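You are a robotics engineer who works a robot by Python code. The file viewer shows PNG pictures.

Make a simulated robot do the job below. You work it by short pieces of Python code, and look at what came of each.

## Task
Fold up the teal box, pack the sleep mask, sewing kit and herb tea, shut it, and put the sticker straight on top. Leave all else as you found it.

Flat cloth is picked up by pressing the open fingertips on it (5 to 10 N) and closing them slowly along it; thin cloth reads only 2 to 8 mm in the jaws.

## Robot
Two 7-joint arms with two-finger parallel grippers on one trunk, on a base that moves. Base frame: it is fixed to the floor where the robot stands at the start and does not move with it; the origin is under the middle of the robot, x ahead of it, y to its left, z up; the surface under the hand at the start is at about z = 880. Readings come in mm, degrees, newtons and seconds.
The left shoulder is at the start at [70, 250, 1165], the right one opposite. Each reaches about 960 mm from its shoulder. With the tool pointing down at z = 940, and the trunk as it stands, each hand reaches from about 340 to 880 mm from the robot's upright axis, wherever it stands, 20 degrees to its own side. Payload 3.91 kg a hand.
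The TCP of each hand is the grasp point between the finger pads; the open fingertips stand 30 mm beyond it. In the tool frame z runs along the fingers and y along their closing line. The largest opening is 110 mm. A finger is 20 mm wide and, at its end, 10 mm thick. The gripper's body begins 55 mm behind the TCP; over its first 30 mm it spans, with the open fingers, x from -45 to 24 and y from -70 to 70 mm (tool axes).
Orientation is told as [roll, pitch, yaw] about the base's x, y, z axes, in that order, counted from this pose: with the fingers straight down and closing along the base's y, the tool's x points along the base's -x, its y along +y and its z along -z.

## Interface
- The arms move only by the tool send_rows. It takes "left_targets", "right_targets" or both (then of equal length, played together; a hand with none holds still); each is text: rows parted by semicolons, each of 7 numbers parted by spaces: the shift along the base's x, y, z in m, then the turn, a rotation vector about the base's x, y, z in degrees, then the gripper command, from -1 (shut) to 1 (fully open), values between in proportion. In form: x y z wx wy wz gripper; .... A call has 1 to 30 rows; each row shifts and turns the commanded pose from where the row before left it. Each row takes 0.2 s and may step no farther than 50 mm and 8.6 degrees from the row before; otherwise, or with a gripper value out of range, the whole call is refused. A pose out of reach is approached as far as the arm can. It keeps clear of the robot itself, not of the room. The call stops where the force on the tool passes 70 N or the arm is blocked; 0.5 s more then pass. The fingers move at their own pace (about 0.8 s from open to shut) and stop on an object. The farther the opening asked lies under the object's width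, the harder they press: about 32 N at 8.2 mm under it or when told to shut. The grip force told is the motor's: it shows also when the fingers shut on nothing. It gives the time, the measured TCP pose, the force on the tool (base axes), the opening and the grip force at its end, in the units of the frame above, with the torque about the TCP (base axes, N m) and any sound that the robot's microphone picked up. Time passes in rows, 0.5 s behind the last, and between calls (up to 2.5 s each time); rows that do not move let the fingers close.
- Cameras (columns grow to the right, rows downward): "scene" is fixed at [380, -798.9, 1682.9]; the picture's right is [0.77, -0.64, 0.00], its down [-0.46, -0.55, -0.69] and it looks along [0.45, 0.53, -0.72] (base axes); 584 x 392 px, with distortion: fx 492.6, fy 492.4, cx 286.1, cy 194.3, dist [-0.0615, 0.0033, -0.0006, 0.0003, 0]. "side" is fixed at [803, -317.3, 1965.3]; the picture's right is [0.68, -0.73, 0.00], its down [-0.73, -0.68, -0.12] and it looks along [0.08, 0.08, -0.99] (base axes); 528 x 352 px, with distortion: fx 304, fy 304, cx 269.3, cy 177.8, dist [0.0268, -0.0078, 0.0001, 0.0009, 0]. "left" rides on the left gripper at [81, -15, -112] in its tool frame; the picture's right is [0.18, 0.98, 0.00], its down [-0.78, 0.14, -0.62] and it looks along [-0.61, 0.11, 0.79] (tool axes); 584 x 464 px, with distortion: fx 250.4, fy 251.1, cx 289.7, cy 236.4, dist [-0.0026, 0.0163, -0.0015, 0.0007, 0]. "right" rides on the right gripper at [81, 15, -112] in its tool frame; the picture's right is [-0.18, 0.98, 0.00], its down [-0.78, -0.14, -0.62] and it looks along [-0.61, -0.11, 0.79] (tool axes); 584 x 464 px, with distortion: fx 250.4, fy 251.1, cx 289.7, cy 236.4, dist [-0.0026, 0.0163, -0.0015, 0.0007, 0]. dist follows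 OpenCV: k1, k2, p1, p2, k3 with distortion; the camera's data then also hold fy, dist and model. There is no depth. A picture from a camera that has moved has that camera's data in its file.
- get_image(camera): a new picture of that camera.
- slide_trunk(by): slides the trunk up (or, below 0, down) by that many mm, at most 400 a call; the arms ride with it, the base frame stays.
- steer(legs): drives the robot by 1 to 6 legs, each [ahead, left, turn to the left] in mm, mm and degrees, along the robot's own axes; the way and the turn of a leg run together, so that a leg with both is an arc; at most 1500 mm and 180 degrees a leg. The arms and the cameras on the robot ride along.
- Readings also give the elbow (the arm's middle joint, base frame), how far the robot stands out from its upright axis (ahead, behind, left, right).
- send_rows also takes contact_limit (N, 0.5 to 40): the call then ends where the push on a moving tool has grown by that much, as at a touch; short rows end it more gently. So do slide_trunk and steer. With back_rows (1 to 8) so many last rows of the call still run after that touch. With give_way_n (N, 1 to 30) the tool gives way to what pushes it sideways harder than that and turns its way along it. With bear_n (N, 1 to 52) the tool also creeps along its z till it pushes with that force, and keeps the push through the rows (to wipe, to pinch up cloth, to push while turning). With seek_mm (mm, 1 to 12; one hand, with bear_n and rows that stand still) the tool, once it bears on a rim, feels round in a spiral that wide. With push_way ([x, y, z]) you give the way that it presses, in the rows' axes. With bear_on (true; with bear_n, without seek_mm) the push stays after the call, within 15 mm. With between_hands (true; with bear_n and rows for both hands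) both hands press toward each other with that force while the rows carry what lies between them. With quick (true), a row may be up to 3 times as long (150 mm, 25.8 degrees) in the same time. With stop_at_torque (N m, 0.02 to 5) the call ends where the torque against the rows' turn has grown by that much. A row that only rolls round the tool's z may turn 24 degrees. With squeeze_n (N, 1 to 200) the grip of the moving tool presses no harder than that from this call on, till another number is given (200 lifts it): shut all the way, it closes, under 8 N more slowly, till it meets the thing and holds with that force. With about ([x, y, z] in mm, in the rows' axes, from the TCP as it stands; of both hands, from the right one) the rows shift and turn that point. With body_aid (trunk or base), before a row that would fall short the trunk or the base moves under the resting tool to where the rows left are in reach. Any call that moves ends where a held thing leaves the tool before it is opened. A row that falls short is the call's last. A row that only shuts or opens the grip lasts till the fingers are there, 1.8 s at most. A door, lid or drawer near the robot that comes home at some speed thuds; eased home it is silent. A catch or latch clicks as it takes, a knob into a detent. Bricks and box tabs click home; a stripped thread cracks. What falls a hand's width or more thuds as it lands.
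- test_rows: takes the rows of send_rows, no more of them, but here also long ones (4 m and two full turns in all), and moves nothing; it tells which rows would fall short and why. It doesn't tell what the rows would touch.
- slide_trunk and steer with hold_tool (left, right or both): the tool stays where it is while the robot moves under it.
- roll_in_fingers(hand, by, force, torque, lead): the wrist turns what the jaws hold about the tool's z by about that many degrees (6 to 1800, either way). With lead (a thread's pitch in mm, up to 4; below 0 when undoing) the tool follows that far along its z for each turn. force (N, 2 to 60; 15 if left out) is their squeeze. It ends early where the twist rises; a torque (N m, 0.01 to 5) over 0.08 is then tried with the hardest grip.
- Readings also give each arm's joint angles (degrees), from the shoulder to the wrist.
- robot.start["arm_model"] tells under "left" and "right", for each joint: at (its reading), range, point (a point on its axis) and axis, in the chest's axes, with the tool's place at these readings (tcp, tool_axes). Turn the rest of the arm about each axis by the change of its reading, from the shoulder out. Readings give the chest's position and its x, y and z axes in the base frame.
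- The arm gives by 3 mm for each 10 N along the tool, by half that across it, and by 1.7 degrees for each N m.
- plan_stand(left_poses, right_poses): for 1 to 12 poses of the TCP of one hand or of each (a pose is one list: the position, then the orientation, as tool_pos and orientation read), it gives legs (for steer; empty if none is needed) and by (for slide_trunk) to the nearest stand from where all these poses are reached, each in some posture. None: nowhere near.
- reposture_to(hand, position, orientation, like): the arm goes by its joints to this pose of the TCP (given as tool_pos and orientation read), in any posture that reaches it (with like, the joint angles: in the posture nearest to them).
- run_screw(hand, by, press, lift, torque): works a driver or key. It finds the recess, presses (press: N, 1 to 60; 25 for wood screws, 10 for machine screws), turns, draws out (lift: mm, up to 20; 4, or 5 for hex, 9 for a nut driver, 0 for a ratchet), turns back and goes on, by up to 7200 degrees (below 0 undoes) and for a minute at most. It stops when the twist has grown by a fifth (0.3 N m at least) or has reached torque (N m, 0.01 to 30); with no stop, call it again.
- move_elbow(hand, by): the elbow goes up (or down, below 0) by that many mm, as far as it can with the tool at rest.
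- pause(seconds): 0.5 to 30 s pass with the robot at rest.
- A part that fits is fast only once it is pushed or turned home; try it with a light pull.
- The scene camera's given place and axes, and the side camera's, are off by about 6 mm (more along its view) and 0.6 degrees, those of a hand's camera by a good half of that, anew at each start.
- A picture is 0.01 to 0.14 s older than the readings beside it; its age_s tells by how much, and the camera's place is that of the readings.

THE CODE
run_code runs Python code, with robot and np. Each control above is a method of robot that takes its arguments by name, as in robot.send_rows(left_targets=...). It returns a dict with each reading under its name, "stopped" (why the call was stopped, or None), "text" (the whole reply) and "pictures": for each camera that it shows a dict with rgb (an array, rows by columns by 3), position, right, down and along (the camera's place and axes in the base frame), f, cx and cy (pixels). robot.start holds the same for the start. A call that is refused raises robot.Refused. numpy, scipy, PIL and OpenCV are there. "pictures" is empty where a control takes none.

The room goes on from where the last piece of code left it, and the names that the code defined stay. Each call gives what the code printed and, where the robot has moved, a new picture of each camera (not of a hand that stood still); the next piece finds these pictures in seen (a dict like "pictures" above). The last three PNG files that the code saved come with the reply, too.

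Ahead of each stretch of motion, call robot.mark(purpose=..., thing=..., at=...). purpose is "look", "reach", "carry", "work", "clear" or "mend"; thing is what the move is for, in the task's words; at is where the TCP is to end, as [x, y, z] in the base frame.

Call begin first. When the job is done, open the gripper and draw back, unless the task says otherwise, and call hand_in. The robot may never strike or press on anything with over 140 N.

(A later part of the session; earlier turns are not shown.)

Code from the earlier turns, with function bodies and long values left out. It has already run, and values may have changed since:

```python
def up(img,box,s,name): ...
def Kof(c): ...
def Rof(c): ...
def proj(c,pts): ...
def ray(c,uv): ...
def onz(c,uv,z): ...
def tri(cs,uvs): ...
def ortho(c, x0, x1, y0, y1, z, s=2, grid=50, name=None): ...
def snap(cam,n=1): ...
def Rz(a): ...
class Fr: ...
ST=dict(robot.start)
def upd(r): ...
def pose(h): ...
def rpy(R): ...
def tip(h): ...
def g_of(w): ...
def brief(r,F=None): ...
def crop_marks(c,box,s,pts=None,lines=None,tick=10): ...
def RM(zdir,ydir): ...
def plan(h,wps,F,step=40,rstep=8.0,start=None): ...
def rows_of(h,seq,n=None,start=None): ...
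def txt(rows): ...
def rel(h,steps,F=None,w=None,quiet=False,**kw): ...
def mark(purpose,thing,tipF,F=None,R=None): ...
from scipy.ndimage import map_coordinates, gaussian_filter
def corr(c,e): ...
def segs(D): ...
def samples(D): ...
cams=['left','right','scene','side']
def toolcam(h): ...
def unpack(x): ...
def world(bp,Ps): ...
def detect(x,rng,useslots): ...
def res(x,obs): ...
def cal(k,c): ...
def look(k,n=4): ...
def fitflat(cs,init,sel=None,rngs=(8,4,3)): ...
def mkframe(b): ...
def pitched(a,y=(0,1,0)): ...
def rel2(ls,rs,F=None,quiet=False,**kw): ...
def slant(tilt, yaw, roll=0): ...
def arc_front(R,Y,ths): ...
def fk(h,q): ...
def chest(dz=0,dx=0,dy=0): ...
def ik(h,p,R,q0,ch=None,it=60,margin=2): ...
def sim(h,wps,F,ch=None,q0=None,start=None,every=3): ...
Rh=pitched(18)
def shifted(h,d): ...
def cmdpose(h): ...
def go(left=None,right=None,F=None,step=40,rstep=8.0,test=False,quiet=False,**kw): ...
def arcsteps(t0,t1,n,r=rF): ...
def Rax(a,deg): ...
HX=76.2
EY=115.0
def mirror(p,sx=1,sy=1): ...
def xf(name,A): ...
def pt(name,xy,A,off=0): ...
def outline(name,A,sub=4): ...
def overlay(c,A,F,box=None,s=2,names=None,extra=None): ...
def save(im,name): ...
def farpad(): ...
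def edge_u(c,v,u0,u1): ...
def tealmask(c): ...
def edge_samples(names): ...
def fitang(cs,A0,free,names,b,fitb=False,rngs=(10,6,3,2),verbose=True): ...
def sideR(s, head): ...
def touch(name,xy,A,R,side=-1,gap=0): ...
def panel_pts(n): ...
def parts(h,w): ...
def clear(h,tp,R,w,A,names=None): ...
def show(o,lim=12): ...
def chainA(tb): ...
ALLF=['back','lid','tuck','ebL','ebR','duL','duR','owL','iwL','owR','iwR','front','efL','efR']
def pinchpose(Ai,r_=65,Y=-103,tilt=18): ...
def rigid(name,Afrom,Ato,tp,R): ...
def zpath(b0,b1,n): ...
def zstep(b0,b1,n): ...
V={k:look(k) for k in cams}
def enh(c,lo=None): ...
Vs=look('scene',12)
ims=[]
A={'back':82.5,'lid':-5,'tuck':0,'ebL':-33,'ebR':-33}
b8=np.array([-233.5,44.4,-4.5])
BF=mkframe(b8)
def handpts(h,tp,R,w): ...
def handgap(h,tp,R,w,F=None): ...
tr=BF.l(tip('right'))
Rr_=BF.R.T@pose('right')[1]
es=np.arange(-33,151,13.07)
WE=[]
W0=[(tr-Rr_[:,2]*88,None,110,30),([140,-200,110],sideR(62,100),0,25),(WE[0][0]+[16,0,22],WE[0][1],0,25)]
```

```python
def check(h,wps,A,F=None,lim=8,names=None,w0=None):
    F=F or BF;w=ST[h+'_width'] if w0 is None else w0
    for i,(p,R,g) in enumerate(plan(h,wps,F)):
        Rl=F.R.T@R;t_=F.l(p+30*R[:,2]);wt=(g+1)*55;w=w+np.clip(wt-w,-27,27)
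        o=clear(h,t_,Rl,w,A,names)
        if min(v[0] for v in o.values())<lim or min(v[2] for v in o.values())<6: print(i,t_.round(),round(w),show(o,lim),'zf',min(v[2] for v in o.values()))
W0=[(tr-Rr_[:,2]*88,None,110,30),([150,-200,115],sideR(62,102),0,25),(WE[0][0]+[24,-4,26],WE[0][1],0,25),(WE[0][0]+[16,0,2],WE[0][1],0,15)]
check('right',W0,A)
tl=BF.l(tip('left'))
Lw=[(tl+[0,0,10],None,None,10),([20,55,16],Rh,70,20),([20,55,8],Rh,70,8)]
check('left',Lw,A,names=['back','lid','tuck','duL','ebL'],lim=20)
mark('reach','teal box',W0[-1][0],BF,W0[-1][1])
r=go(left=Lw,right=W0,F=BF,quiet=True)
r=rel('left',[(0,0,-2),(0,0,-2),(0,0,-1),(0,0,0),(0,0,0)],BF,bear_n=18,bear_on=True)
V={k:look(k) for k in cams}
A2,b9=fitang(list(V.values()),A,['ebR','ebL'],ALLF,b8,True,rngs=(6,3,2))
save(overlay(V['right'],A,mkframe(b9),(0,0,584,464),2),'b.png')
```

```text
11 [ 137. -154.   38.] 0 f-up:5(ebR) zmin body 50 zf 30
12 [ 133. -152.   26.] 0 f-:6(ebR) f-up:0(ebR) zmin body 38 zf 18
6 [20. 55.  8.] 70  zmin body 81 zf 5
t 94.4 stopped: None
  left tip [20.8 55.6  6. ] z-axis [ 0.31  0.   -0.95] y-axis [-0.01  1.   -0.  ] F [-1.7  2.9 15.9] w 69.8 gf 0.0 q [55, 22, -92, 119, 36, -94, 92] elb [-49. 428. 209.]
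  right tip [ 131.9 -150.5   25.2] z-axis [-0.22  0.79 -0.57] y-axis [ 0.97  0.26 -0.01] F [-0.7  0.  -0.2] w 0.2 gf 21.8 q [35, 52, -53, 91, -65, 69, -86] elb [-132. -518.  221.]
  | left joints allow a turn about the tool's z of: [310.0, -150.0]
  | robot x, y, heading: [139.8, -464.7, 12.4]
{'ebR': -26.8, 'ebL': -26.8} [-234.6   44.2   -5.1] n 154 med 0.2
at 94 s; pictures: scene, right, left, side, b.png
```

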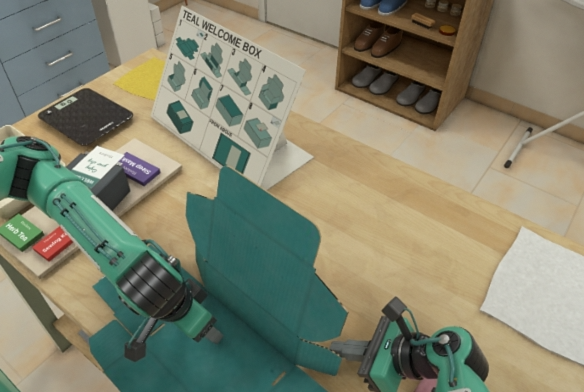

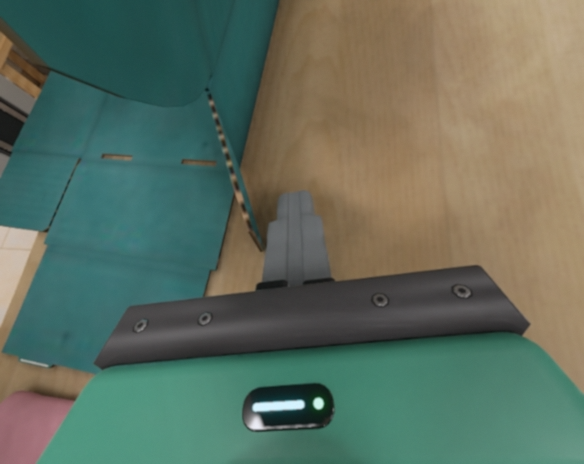

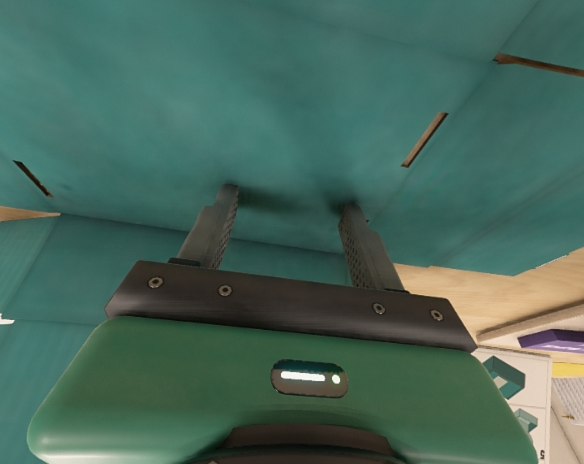

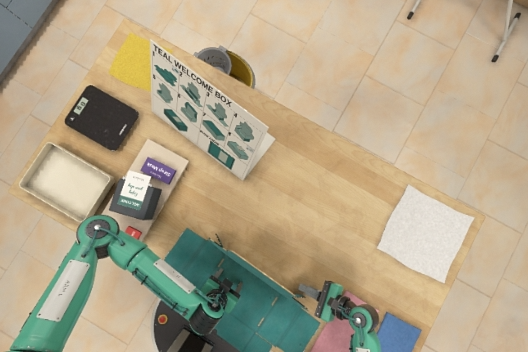

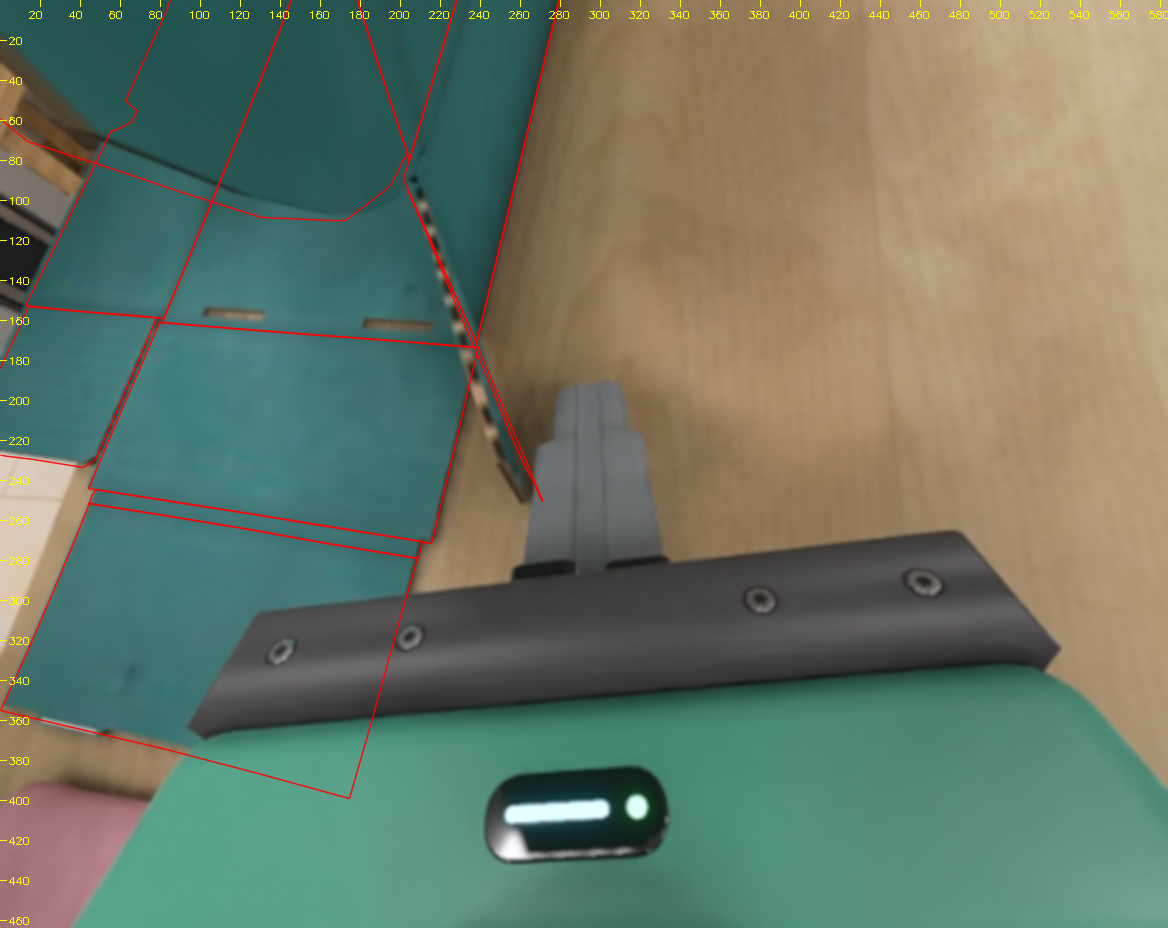

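```python
b9=np.array([-234.3,44.3,-4.9]);BF=mkframe(b9)
print([handgap('right',w[0],w[1],0) for w in WE[-4:]])
mark('work','teal box',WE[-1][0],BF,WE[-1][1])
r=go(right=WE,F=BF)
V={k:look(k) for k in cams}
Ai=dict(A,ebR=150,ebL=-27,back=78)
save(overlay(V['right'],Ai,BF,(0,0,584,464),2),'b.png')
save(overlay(V['side'],Ai,BF,(160,200,340,352),6),'a.png')
```

```text
[99, 87, 78, 65]
t 100.1 stopped: None
  left tip [21.2 55.9  6. ] z-axis [ 0.32  0.   -0.95] y-axis [-0.01  1.    0.  ] F [-0.1  2.5 18.3] w 69.8 gf 0.0 q [55, 22, -92, 119, 36, -94, 92] elb [-51. 427. 205.]
  right tip [ 45.9 -76.2  34. ] z-axis [ 0.44  0.51 -0.74] y-axis [ 0.76 -0.65  0.  ] F [-1.  -0.1  0.6] w 0.2 gf 22.0 q [14, 51, -50, 132, -151, 56, 20] elb [-212. -520.  174.]
  | right joints allow a turn about the tool's z of: [200.0, -230.0]
  | robot x, y, heading: [139.8, -464.7, 12.4]
at 100 s; pictures: scene, right, side, b.png, a.png
```

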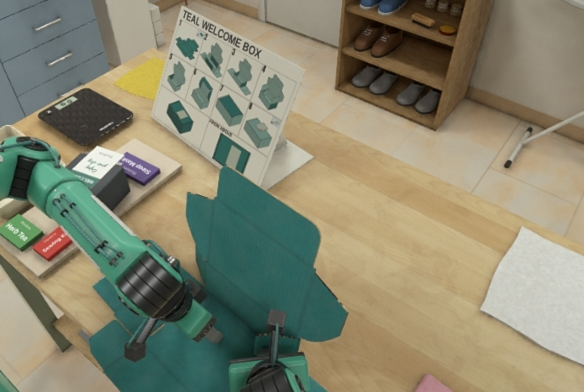

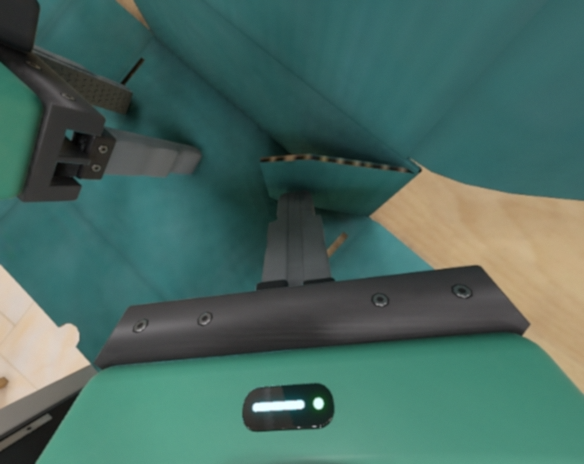

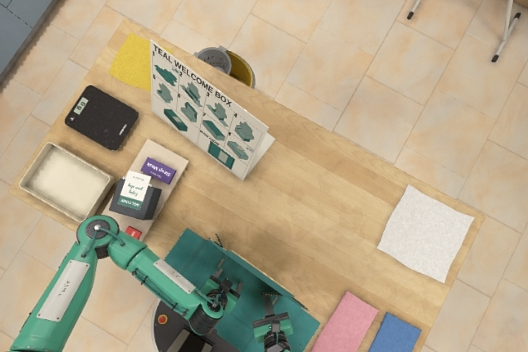

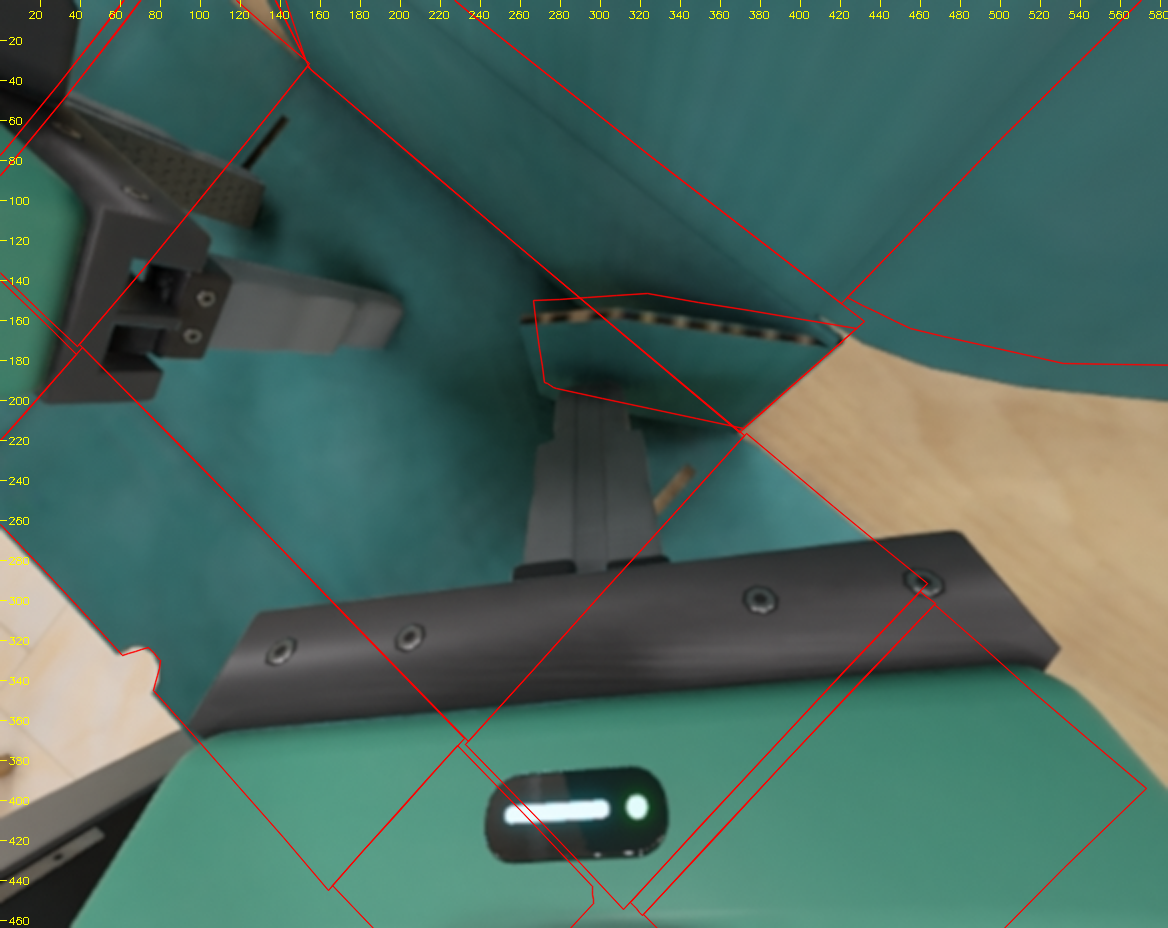

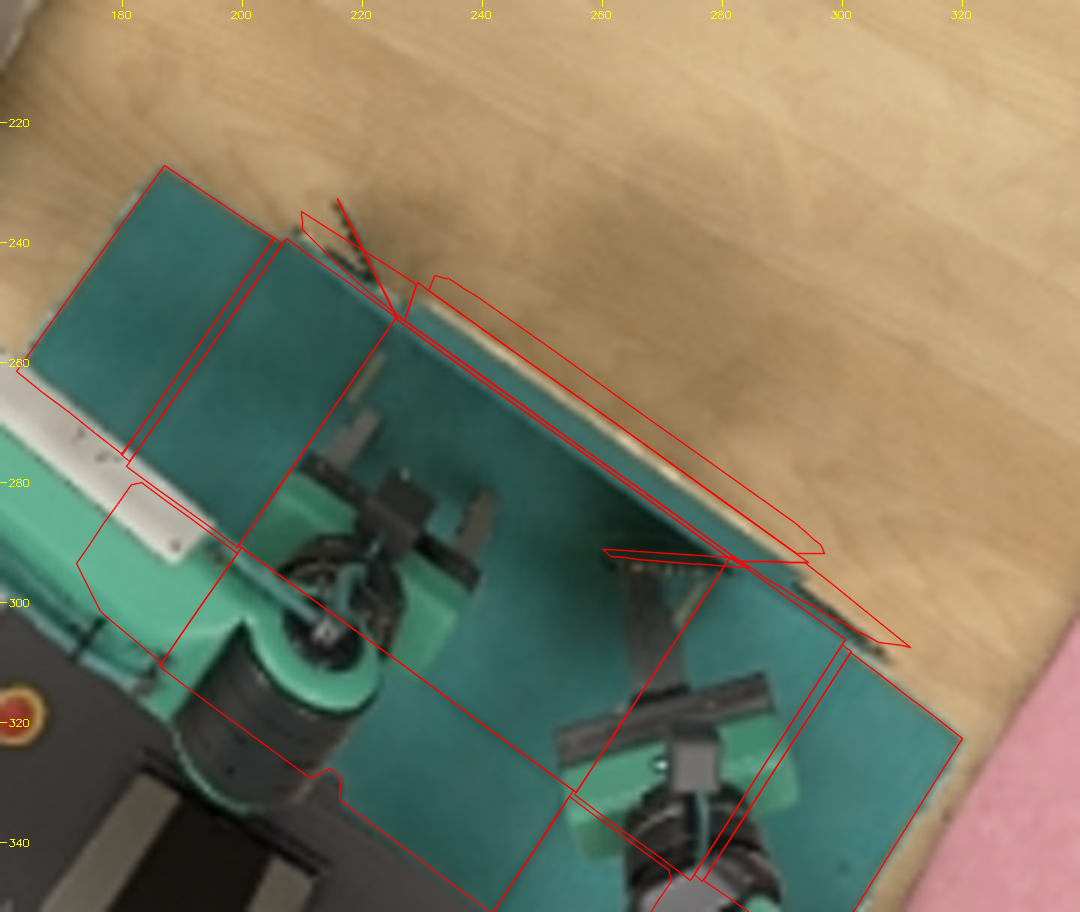

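```python
Wb=[(w[0],w[1],0,25) for w in WE[::-1][2:8:2]]+[([5,-170,50],sideR(46,72),0,25)]
mark('clear','teal box',Wb[-1][0],BF,Wb[-1][1])
r=go(right=Wb,F=BF)
V={k:look(k) for k in cams}
Ai=dict(A,ebR=85,ebL=-27)
save(overlay(V['right'],Ai,BF,(0,0,584,464),2),'b.png')
save(overlay(V['side'],Ai,BF,(160,200,340,352),6),'a.png')
```

```text
t 102.2 stopped: None
  left tip [21.3 55.9  6. ] z-axis [ 0.32  0.   -0.95] y-axis [-0.01  1.    0.  ] F [-1.9  3.4 19.2] w 69.8 gf 0.1 q [55, 22, -92, 119, 36, -94, 92] elb [-51. 427. 205.]
  right tip [   7.9 -170.1   47.7] z-axis [ 0.22  0.68 -0.7 ] y-axis [ 0.95 -0.3   0.  ] F [ 0.1 -0.3  0.5] w 0.2 gf 22.6 q [22, 78, -60, 130, -104, 27, -28] elb [-231. -609.  334.]
  | right joints allow a turn about the tool's z of: [200.0, -140.0]
  | robot x, y, heading: [139.9, -464.7, 12.5]
at 102 s; pictures: scene, right, side, b.png, a.png
```

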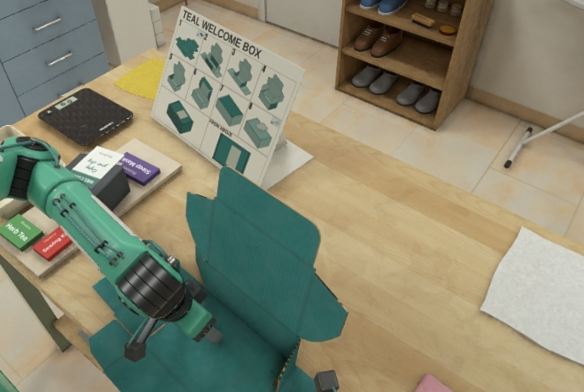

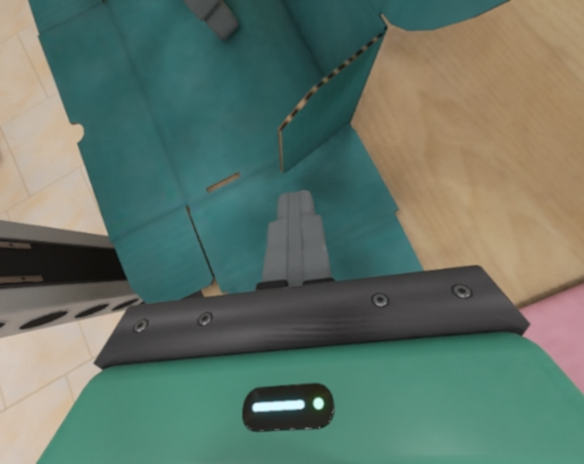

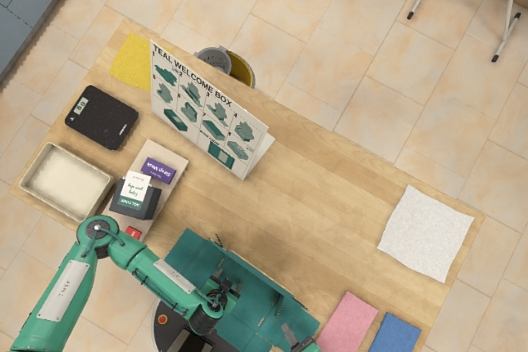

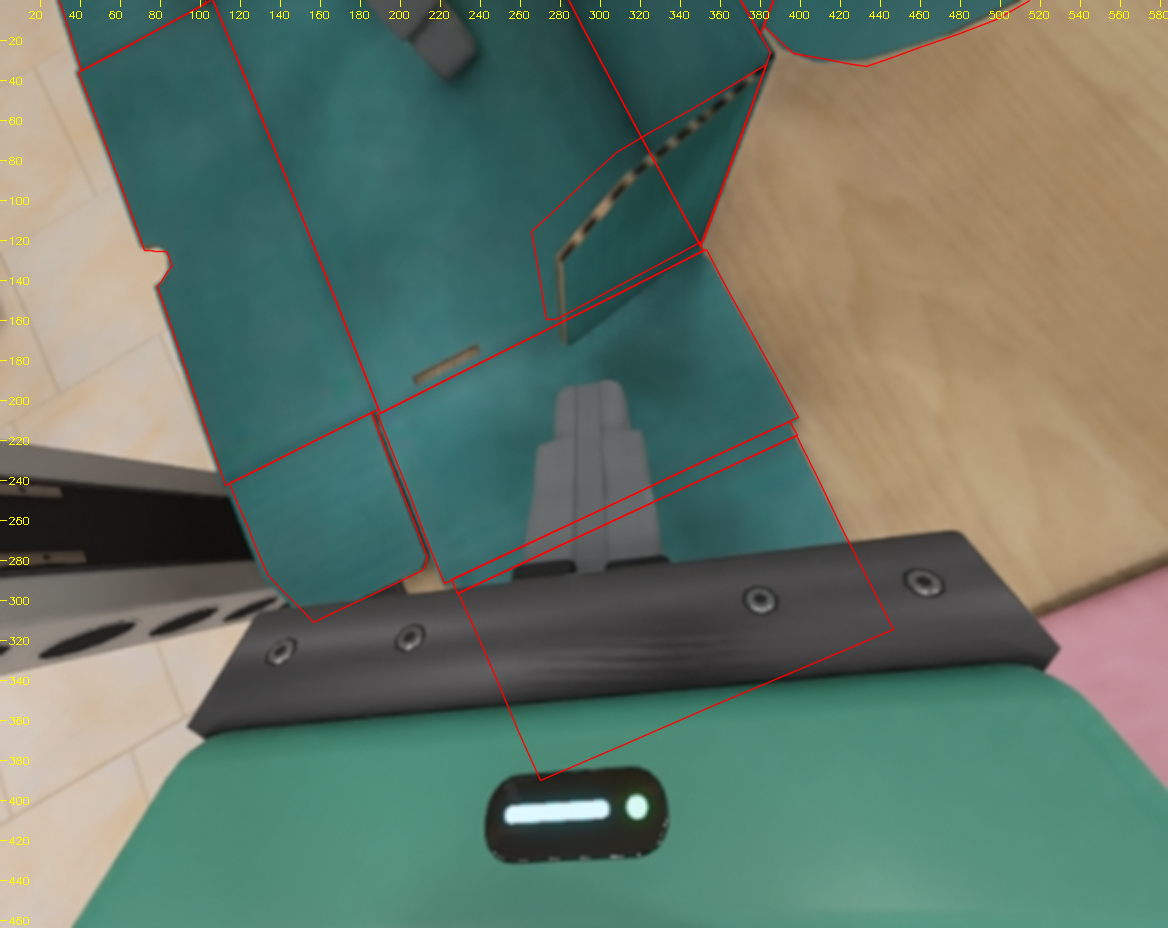

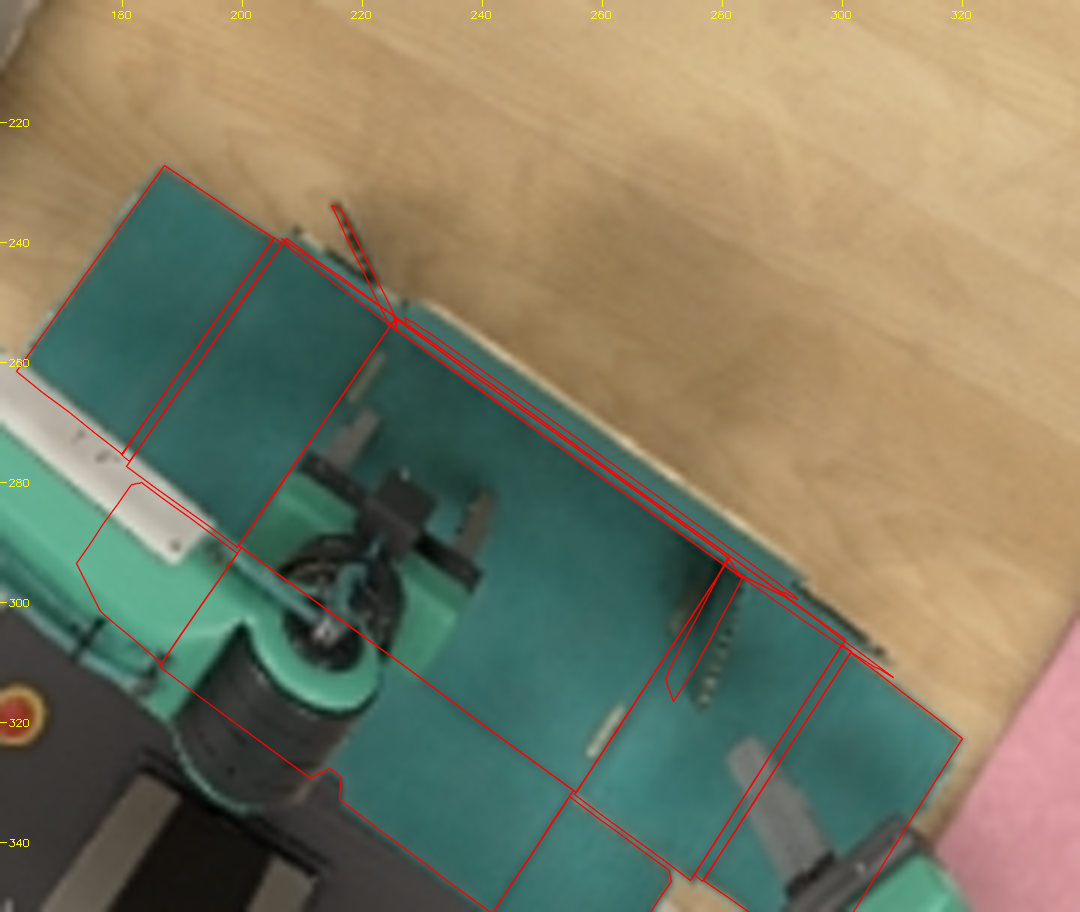

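```python
A=dict(A,lid=-8,ebR=73,ebL=-27)
ch=chest(dx=-270)
def arc_push(R,Y,ths,rfun):
    out=[]
    from scipy.spatial import ConvexHull
    V_=np.array([[x,y,z] for x in(-10,10) for y in(-10,10) for z in(0,-28)]+[[x,y,z] for x in(-11,11) for y in(-16,16) for z in(-28,-70)],float)@R.T
    V2=V_[:,[0,2]];hull=V2[ConvexHull(V2).vertices]
    pts=np.concatenate([a+(b-a)*np.linspace(0,1,60)[:,None] for a,b in zip(hull,np.roll(hull,-1,0))])
    for th in ths:
        t=np.radians(th);d=np.array([-np.cos(t),np.sin(t)]);n=np.array([-np.sin(t),-np.cos(t)]);rr=rfun(th)
        m=(pts@d+rr)<=78
        q=np.array([-HX,1.5])+d*rr+n*(-(pts[m]@n).min()+1.5)
        out.append([q[0],Y,q[1]])
    return np.array(out)
ths=np.arange(0,153,8.)
Rf=sideR(50,35)
Af=arc_push(Rf,-55,ths,lambda t:np.interp(t,[0,45,90,150],[64,58,58,58]));print(Af.round().tolist())
WF0=[([-200,-100,10],sideR(50,50),0),([-180,-70,-32],Rf,0,25),(Af[0]+[0,0,-6],Rf,0,15)]
WF=[(a,Rf,0,12) for a in Af]
q=sim('right',WF0+WF,BF,ch,start=shifted('right',-270))
qL=ik('left',*pose('left'),ST['left_joint angles'],ch);print(qL)
```

```text
[[-140.0, -55.0, -38.0], [-143.0, -55.0, -23.0], [-144.0, -55.0, -10.0], [-142.0, -55.0, 2.0], [-139.0, -55.0, 14.0], [-134.0, -55.0, 24.0], [-128.0, -55.0, 33.0], [-121.0, -55.0, 41.0], [-115.0, -55.0, 47.0], [-108.0, -55.0, 52.0], [-100.0, -55.0, 56.0], [-91.0, -55.0, 59.0], [-82.0, -55.0, 60.0], [-72.0, -55.0, 60.0], [-63.0, -55.0, 59.0], [-53.0, -55.0, 55.0], [-46.0, -55.0, 51.0], [-40.0, -55.0, 47.0], [-34.0, -55.0, 42.0], [-29.0, -55.0, 36.0]]
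0 [  19   70  -58  129 -124   28   -7] err 0 tip [-241. -161.   35.] elb [-493. -611.  290.] wrist(chest) [ 332. -330. -242.]
3 [   7   47  -47  124 -161   43   22] err 0 tip [-193.  -90.   -4.] elb [-508. -523.  149.] wrist(chest) [ 337. -232. -289.]
4 [  -4   33  -33  122 -162   49   10] err 2 tip [-187.  -80.  -18.] elb [-570. -455.   86.] wrist(chest) [ 335. -211. -303.]
5 [ -14   11  -17  120 -162   55  -12] err 12 tip [-180.  -70.  -32.] elb [-648. -320.   40.] wrist(chest) [ 335. -189. -317.]
6 [ -13    5  -13  118 -162   56  -19] err 8 tip [-167.  -65.  -36.] elb [-649. -279.   35.] wrist(chest) [ 348. -185. -321.]
7 [ -12    1  -12  115 -162   57  -22] err 7 tip [-153.  -60.  -40.] elb [-641. -257.   32.] wrist(chest) [ 362. -182. -325.]
8 [ -10    0  -11  113 -162   57  -24] err 7 tip [-140.  -55.  -44.] elb [-631. -243.   31.] wrist(chest) [ 376. -178. -329.]
9 [ -10   -1  -10  114 -162   58  -25] err 8 tip [-140.  -55.  -38.] elb [-631. -237.   31.] wrist(chest) [ 376. -178. -323.]
10 [ -10   -2  -10  115 -162   59  -25] err 9 tip [-142.  -55.  -31.] elb [-632. -234.   31.] wrist(chest) [ 374. -177. -316.]
11 [ -10   -2  -10  116 -162   60  -24] err 10 tip [-143.  -55.  -23.] elb [-632. -234.   31.] wrist(chest) [ 373. -177. -309.]
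12 [ -10   -1  -10  117 -162   61  -23] err 12 tip [-144.  -55.  -17.] elb [-630. -237.   31.] wrist(chest) [ 372. -177. -302.]
13 [  -9    0  -11  118 -162   62  -22] err 13 tip [-144.  -55.  -10.] elb [-626. -243.   30.] wrist(chest) [ 372. -177. -295.]
14 [  -9    1  -12  119 -162   63  -20] err 13 tip [-143.  -55.   -4.] elb [-621. -252.   30.] wrist(chest) [ 373. -177. -289.]
15 [  -8    3  -13  119 -162   63  -17] err 14 tip [-142.  -55.    2.] elb [-615. -263.   29.] wrist(chest) [ 373. -177. -283.]
16 [  -6    5  -15  120 -162   64  -14] err 13 tip [-139.  -55.   14.] elb [-601. -279.   30.] wrist(chest) [ 377. -178. -271.]
17 [  -4    8  -17  121 -162   65  -10] err 12 tip [-134.  -55.   24.] elb [-585. -298.   31.] wrist(chest) [ 382. -178. -261.]
18 [  -2   11  -19  121 -162   66   -6] err 10 tip [-128.  -55.   33.] elb [-567. -315.   34.] wrist(chest) [ 388. -178. -252.]
19 [   1   13  -21  121 -162   66   -3] err 7 tip [-121.  -55.   41.] elb [-550. -329.   37.] wrist(chest) [ 395. -179. -244.]
20 [   3   15  -22  121 -162   67   -1] err 4 tip [-115.  -55.   47.] elb [-537. -337.   41.] wrist(chest) [ 401. -179. -238.]
21 [   4   15  -22  120 -162   67    0] err 1 tip [-108.  -55.   52.] elb [-527. -339.   42.] wrist(chest) [ 408. -180. -233.]
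24 [   8   15  -22  117 -160   68   -1] err 0 tip [-82. -55.  60.] elb [-502. -334.   46.] wrist(chest) [ 434. -182. -225.]
27 [  11   14  -22  112 -159   66   -2] err 0 tip [-53. -55.  55.] elb [-481. -329.   49.] wrist(chest) [ 462. -184. -230.]
30 [  13   14  -22  108 -158   64   -4] err 0 tip [-34. -55.  42.] elb [-471. -326.   52.] wrist(chest) [ 481. -186. -243.]
31 [  13   14  -22  107 -158   63   -4] err 0 tip [-29. -55.  36.] elb [-469. -326.   52.] wrist(chest) [ 486. -186. -249.]
(array([ 65.07670954,  12.87227607, -83.88003578,  73.4989853 ,
        50.69190004, -73.90377725,  60.05320656]), np.float64(0.005155709703764559))
at 102 s; pictures: none, as the robot has not moved
```

```python
def pinch_side(s,Ai,r_=56,X=-47,flip=1):
    n_='iw'+('L' if s>0 else 'R');Q,t=xf(n_,Ai)
    return pt(n_,[X,s*(201.5+r_)],Ai)[0],RM([1,0,0],Q[:,2]*flip)
Rf=slant(45,15)
Af=arc_push(Rf,-60,ths,lambda t:np.interp(t,[0,45,90,150],[68,58,56,58]))
pre=np.array([-205,-85,5.])
p_=BF.w(pre)-30*(BF.R@Rf)[:,2]
q1,e=ik('right',p_,BF.R@Rf,[10,45,-45,120,20,-50,60],ch);print(q1.round(),e)
q0=np.array(ST['right_joint angles']);c_,C_=ch
for s in np.linspace(0,1,9):
    p,R,pts,_=fk('right',q0+(q1-q0)*s);print(BF.l(C_@(p+30*R[:,2])+c_).round(),(BF.R.T@C_@R[:,2]).round(2),(BF.R.T@C_@R[:,0]).round(2))
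WF0=[([-175,-65,-26],Rf,0,25),(Af[0]+[0,0,-6],Rf,0,15)]
WF=[(a,Rf,0,12) for a in Af]
q=sim('right',WF0+WF,BF,ch,q0=q1,start=(p_,BF.R@Rf),every=5)
BF2=mkframe([-285,52,0])
for flip in(1,-1):
    W=[pinch_side(-1,{'owR':a,'stR':g_/2,'iwR':g_/2},flip=flip)+(0,) for a,g_ in[(0,0),(0,40),(0,80),(0,120),(0,165),(30,125),(60,90),(90,60)]]
    p2=BF2.w(W[0][0])-30*(BF2.R@W[0][1])[:,2]
    for q7 in(-100,100):
        q2,e=ik('right',p2,BF2.R@W[0][1],[-10,30,-30,100,-80,-30,q7],ch);print('flip',flip,q2.round(),round(e),'cam dir',W[0][1][:,0].round())
    sim('right',W[1:],BF2,ch,q0=q2,start=(p2,BF2.R@W[0][1]),every=6)
```

```text
[ 10.  36. -55. 129.  -7. -75.  55.] 0.01094806729403855
[-265. -189.   50.] [ 0.22  0.68 -0.7 ] [0.21 0.66 0.72]
[-252. -127.   90.] [ 0.28  0.84 -0.46] [0.49 0.28 0.82]
[-229.  -91.  129.] [ 0.41  0.89 -0.23] [ 0.71 -0.15  0.69]
[-199.  -77.  155.] [ 0.56  0.82 -0.07] [ 0.79 -0.51  0.35]
[-169.  -79.  159.] [ 0.72  0.69 -0.02] [ 0.69 -0.72 -0.09]
[-148.  -88.  140.] [ 0.84  0.53 -0.09] [ 0.42 -0.76 -0.5 ]
[-145.  -95.  101.] [ 0.89  0.37 -0.26] [ 0.05 -0.64 -0.77]
[-163.  -94.   52.] [ 0.84  0.26 -0.48] [-0.35 -0.42 -0.84]
[-205.  -85.    5.] [ 0.68  0.18 -0.71] [-0.68 -0.18 -0.71]
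0 [ 11  34 -55 125  -7 -73  55] err 0 tip [-190.  -75.  -10.] elb [-490. -451.   96.] wrist(chest) [ 317. -136. -282.]
5 [ 15  31 -55 116  -5 -69  53] err 0 tip [-144.  -60.  -30.] elb [-464. -428.   91.] wrist(chest) [ 363. -125. -301.]
10 [ 17  31 -54 120  -2 -74  52] err 0 tip [-142.  -60.    7.] elb [-452. -429.   96.] wrist(chest) [ 365. -125. -265.]
15 [ 22  30 -51 121   4 -78  49] err 0 tip [-113.  -60.   47.] elb [-421. -421.  106.] wrist(chest) [ 394. -127. -224.]
20 [ 27  29 -50 116   8 -77  47] err 0 tip [-71. -60.  58.] elb [-395. -412.  115.] wrist(chest) [ 436. -131. -213.]
25 [ 29  27 -49 108  10 -71  45] err 0 tip [-32. -60.  39.] elb [-383. -402.  117.] wrist(chest) [ 475. -134. -232.]
26 [ 29  27 -49 107  10 -70  45] err 0 tip [-28. -60.  34.] elb [-382. -401.  117.] wrist(chest) [ 479. -134. -237.]
flip 1 [  -6.   39.  -33.  102.  -81.  -36. -155.] 0 cam dir [0. 1. 0.]
flip 1 [-13.  25. -15. 103. -90. -20. 170.] 109 cam dir [0. 1. 0.]
0 [-14  20 -10 104 -90 -15 170] err 67 tip [ -47. -255.    9.] elb [-625. -338.   58.] wrist(chest) [ 349. -297. -417.]
1 [-15  13  -4 105 -90  -7 170] err 19 tip [ -47. -252.   16.] elb [-634. -292.   47.] wrist(chest) [ 349. -295. -409.]
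6 [-13  25 -17 110 -71 -23 125] err 0 tip [ -47. -230.   48.] elb [-610. -368.   68.] wrist(chest) [ 349. -273. -379.]
12 [ -5  32 -32 112 -68 -37  78] err 0 tip [ -47. -186.   57.] elb [-566. -404.   82.] wrist(chest) [ 349. -229. -370.]
18 [  0  32 -43 107 -71 -45  37] err 0 tip [ -47. -152.   33.] elb [-533. -405.   83.] wrist(chest) [ 348. -195. -394.]
24 [  3  28 -44 116 -60 -50  20] err 0 tip [ -47. -106.  103.] elb [-514. -381.   71.] wrist(chest) [ 348. -149. -324.]
26 [  5  23 -46 116 -61 -52  15] err 0 tip [-47. -66. 113.] elb [-501. -347.   58.] wrist(chest) [ 348. -108. -314.]
flip -1 [-12.  29. -19. 102. -88. -24.  23.] 0 cam dir [ 0. -1.  0.]
flip -1 [ -5.  40. -35. 102. -80. -38.  25.] 0 cam dir [ 0. -1.  0.]
0 [ -4  41 -35 104 -79 -39  16] err 0 tip [ -47. -255.    9.] elb [-558. -456.  118.] wrist(chest) [ 349. -298. -418.]
6 [  0  44 -42 110 -69 -45 -41] err 0 tip [ -47. -230.   48.] elb [-534. -473.  132.] wrist(chest) [ 349. -273. -379.]
12 [  8  43 -52 112 -65 -53 -93] err 0 tip [ -47. -186.   57.] elb [-498. -466.  131.] wrist(chest) [ 348. -229. -370.]
18 [  13   40  -61  107  -66  -58 -136] err 0 tip [ -47. -152.   33.] elb [-468. -450.  123.] wrist(chest) [ 348. -195. -394.]
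24 [  16   37  -60  116  -58  -62 -151] err 0 tip [ -47. -106.  103.] elb [-448. -429.  114.] wrist(chest) [ 348. -149. -324.]
26 [  18   31  -62  116  -57  -65 -156] err 0 tip [-47. -66. 113.] elb [-434. -396.   97.] wrist(chest) [ 348. -108. -314.]
at 102 s; pictures: none, as the robot has not moved
```

```python
mark('reach','teal box',Af[0],BF,Rf)
r=upd(robot.steer(legs=[[-270,0,0]],hold_tool='left'));brief(r,BF)
p_=BF.w(pre)-30*(BF.R@Rf)[:,2]
q1,e=ik('right',p_,BF.R@Rf,q1);print(q1.round(),e)
q0=np.array(ST['right_joint angles']);c_,C_=chest();ok=True
for s in np.linspace(0,1,9):
    p,R,pts,_=fk('right',q0+(q1-q0)*s);t_=BF.l(C_@(p+30*R[:,2])+c_);Rl=BF.R.T@C_@R
    o=clear('right',t_,Rl,0,A);g_=handgap('right',t_,Rl,0);m_=min(v[0] for v in o.values());print(t_.round(),m_,g_)
    ok&=(m_>20 and g_>25)
if ok:
    r=upd(robot.reposture_to(hand='right',position=[float(v) for v in p_],orientation=[float(v) for v in rpy(BF.R@Rf)],like=[float(v) for v in q1]));brief(r,BF)
```

```text
t 107.9 stopped: None
  left tip [24.  53.8  5.3] z-axis [ 0.31  0.   -0.95] y-axis [-0.01  1.   -0.  ] F [-5.7  1.2 15.5] w 69.9 gf 0.1 q [64, 14, -83, 75, 50, -75, 60] elb [-264.  358.  261.]
  right tip [-258.2 -191.3   48.5] z-axis [ 0.21  0.69 -0.69] y-axis [ 0.95 -0.3  -0.  ] F [0.5 0.2 0.4] w 0.2 gf 22.0 q [22, 78, -60, 130, -104, 27, -28] elb [-499. -628.  340.]
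  | robot x, y, heading: [-117.1, -522.7, 12.6]
[  9.  36. -55. 129.  -8. -75.  55.] 0.013549173889390876
[-262. -190.   50.] 119 245
[-250. -128.   90.] 122 185
[-227.  -91.  129.] 135 141
[-197.  -77.  155.] 130 116
[-168.  -79.  159.] 120 100
[-148.  -87.  140.] 107 95
[-144.  -94.  101.] 86 101
[-163.  -94.   52.] 43 113
[-205.  -85.    5.] 43 135
t 111.6 stopped: None
  left tip [24.1 53.8  5.3] z-axis [ 0.31  0.   -0.95] y-axis [-0.01  1.    0.  ] F [-6.5 -0.4 15.7] w 69.9 gf 0.0 q [64, 13, -83, 75, 50, -75, 60] elb [-261.  351.  263.]
  right tip [-204.4  -86.7    6.4] z-axis [ 0.69  0.19 -0.7 ] y-axis [-0.26  0.97  0.  ] F [-0.  -0.9  0.4] w 0.2 gf 21.8 q [7, 35, -53, 130, -9, -75, 53] elb [-501. -458.   93.]
  | robot x, y, heading: [-117.0, -522.6, 12.6]
at 112 s; pictures: scene, right, side
```

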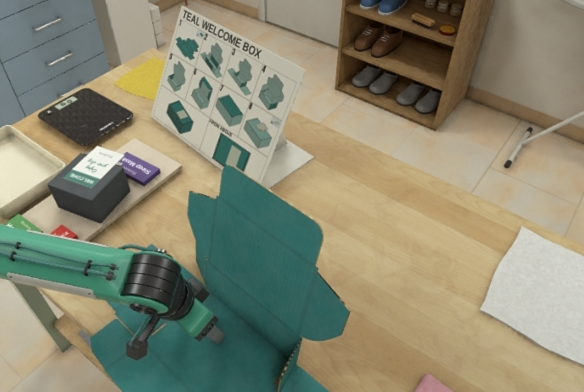

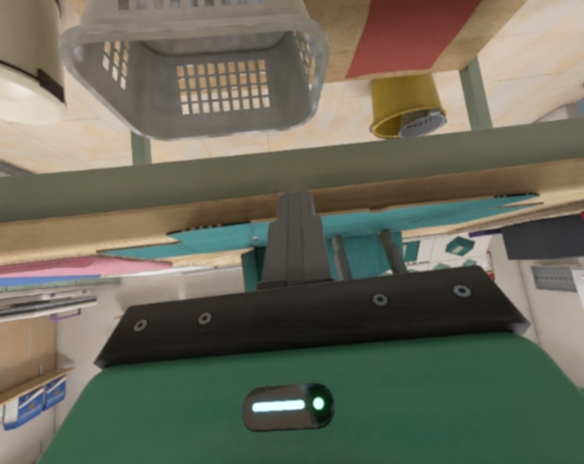

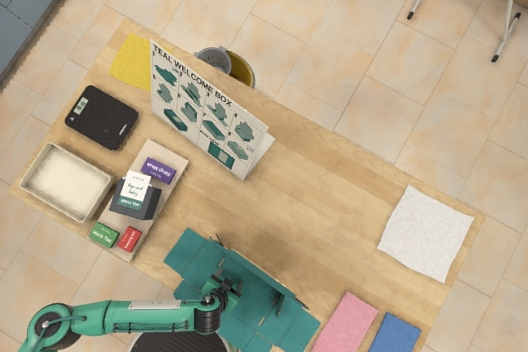

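```python
V={k:look(k) for k in ['scene','side','left']}
_,b9=fitang(list(V.values()),A,['tuck'],['owL','iwL','owR','iwR','front','efL','efR'],b9,True,rngs=(6,3,2));BF=mkframe(b9)
print([handgap('right',w[0],w[1],0) for w in WF[10::3]])
mark('work','teal box',WF[-2][0],BF,Rf)
if go(right=WF0+WF,F=BF,test=True):
    r=go(right=WF0+WF[:-1],F=BF)
    V={k:look(k) for k in cams}
    Ai=dict(A,front=144,efL=-45,efR=-45)
    save(overlay(V['left'],Ai,BF,(0,0,584,464),2),'b.png')
    save(overlay(V['right'],Ai,BF,(0,0,584,464),2),'a.png')
```

```text
{'tuck': 0.0} [-232.6   42.9   -4.9] n 86 med 0.19
[32, 30, 29, 22]
27 rows: every row is in reach
t 117.1 stopped: None
  left tip [22.7 55.5  6.1] z-axis [ 0.32  0.   -0.95] y-axis [-0.02  1.   -0.  ] F [ 2.8 -0.5 16.7] w 69.9 gf 0.2 q [64, 13, -83, 75, 50, -74, 61] elb [-263.  352.  263.]
  right tip [-35.  -56.3  40. ] z-axis [ 0.68  0.18 -0.71] y-axis [-0.26  0.97 -0.  ] F [-7.9 -3.5  3.1] w 0.2 gf 22.2 q [26, 26, -47, 110, 8, -73, 43] elb [-389. -393.  105.]
  | right joints allow a turn about the tool's z of: [120.0, -300.0]
  | robot x, y, heading: [-116.9, -522.7, 12.6]
at 118 s; pictures: scene, right, side, b.png, a.png
```

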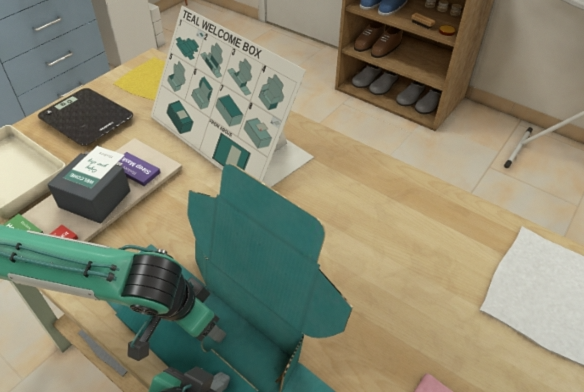

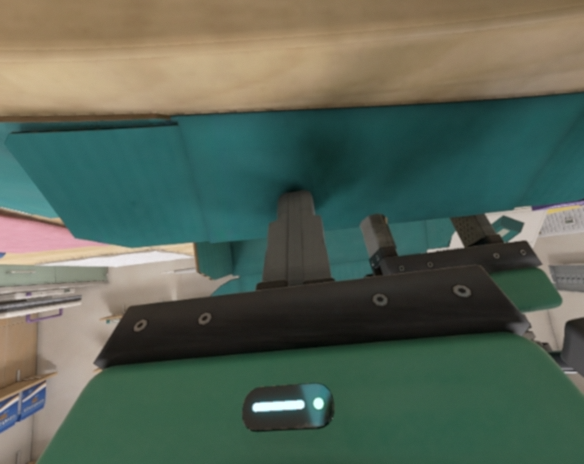

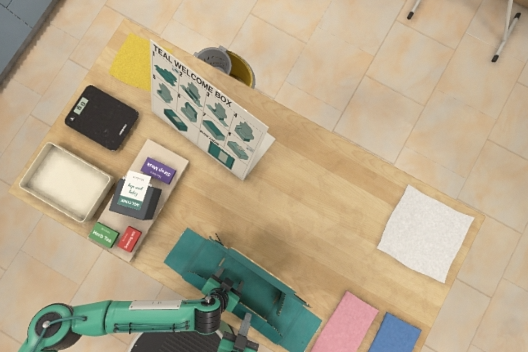

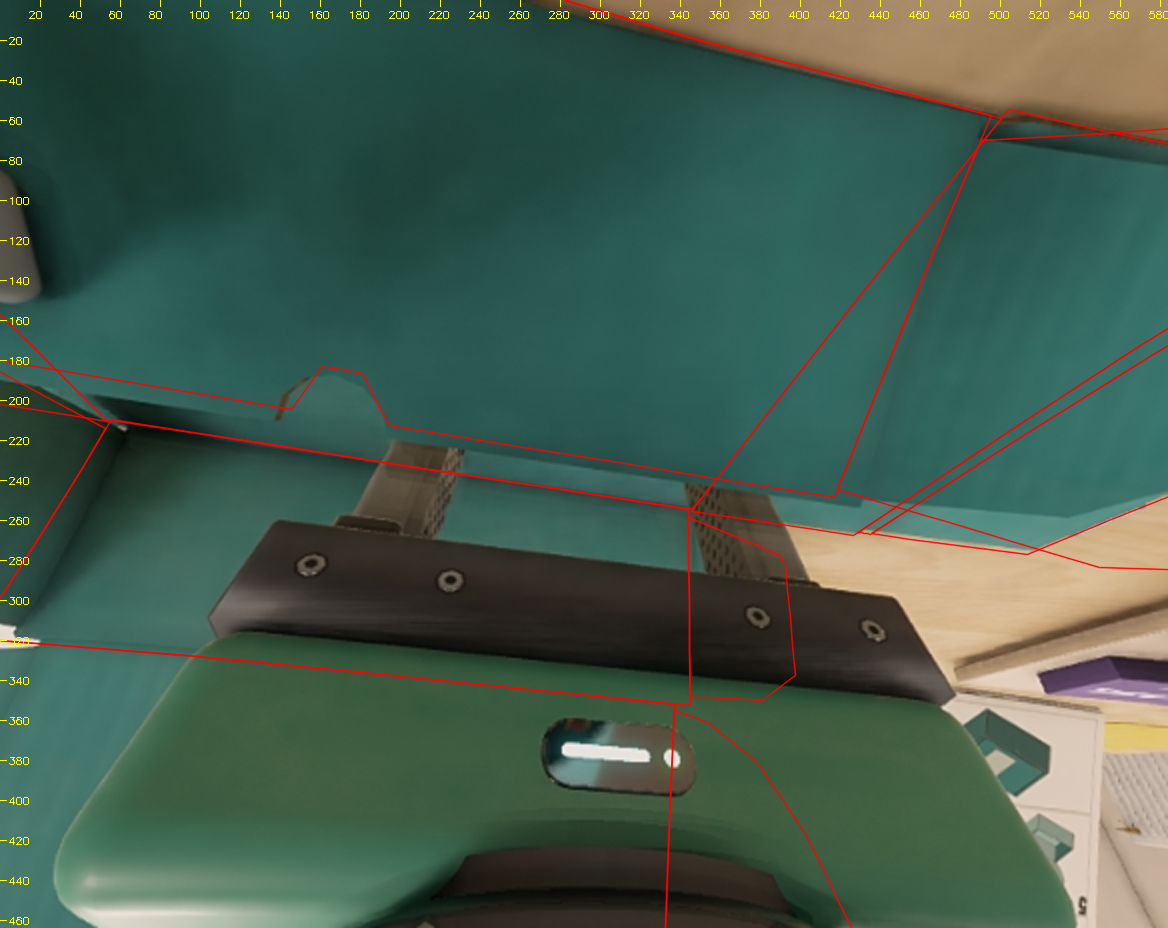

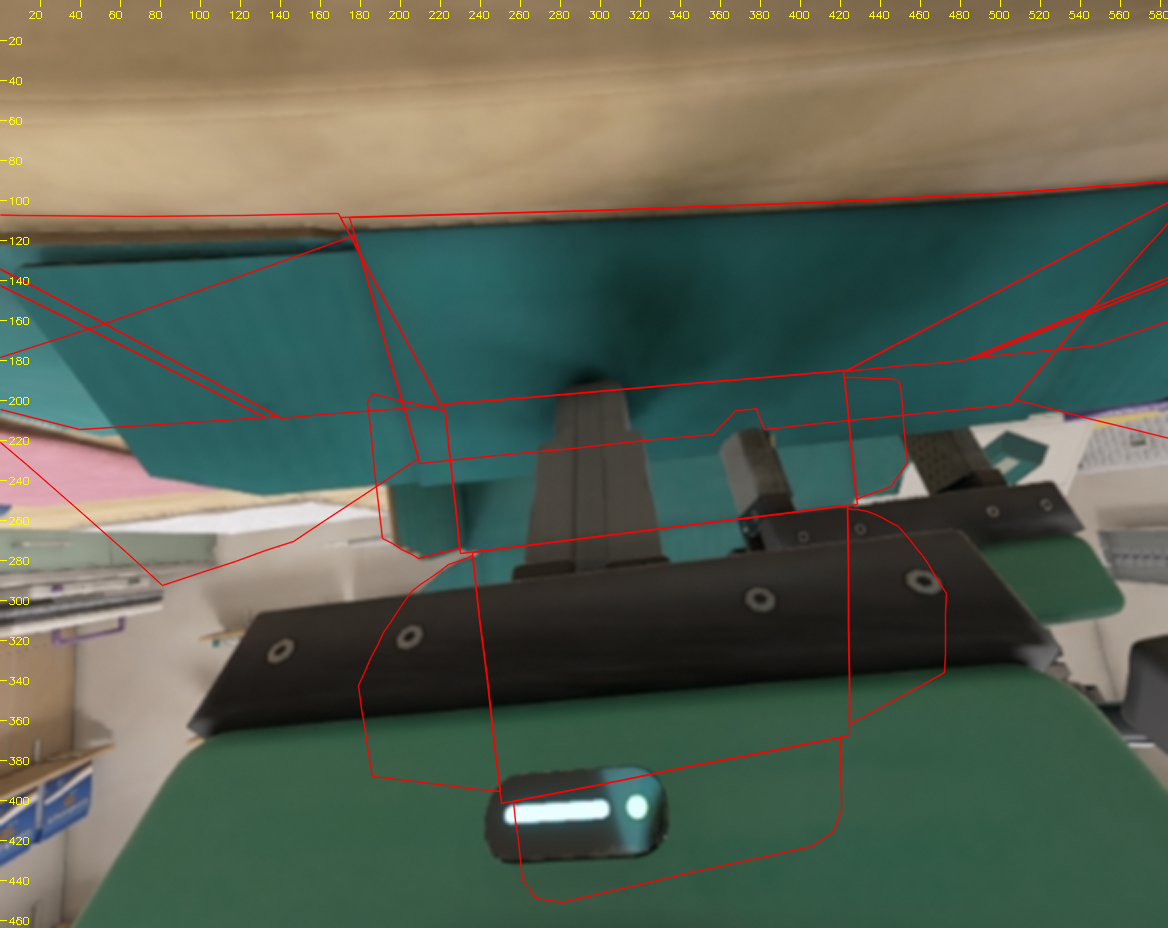

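```python
r=rel('right',[(1.7,0,-2.7)]*4,BF,contact_limit=20)
V={k:look(k) for k in ['left','right']}
tr=BF.l(tip('right'));cn=tr+[-4.2,0,-7.1];print('wall angle about',180-np.degrees(np.arctan2(cn[2]-3,cn[0]+74))+3.7)
save(overlay(V['left'],dict(A,front=153,efL=-30,efR=-30),BF,(0,0,584,464),2),'b.png')
```

```text
t 118.7 stopped: None
  left tip [22.9 55.9  6.1] z-axis [ 0.32  0.   -0.95] y-axis [-0.02  1.   -0.  ] F [ 1.4  0.2 19.7] w 69.8 gf 0.0 q [64, 13, -83, 74, 50, -74, 60] elb [-264.  352.  258.]
  right tip [-30.  -58.7  37.2] z-axis [ 0.68  0.18 -0.71] y-axis [-0.26  0.97  0.  ] F [-11.7  -1.9  13. ] w 0.2 gf 21.8 q [27, 26, -47, 108, 8, -71, 42] elb [-386. -393.  105.]
  | right joints allow a turn about the tool's z of: [120.0, -300.0]
  | robot x, y, heading: [-117.0, -522.6, 12.6]
wall angle about 149.40764906890305
at 120 s; pictures: scene, right, side, b.png
```

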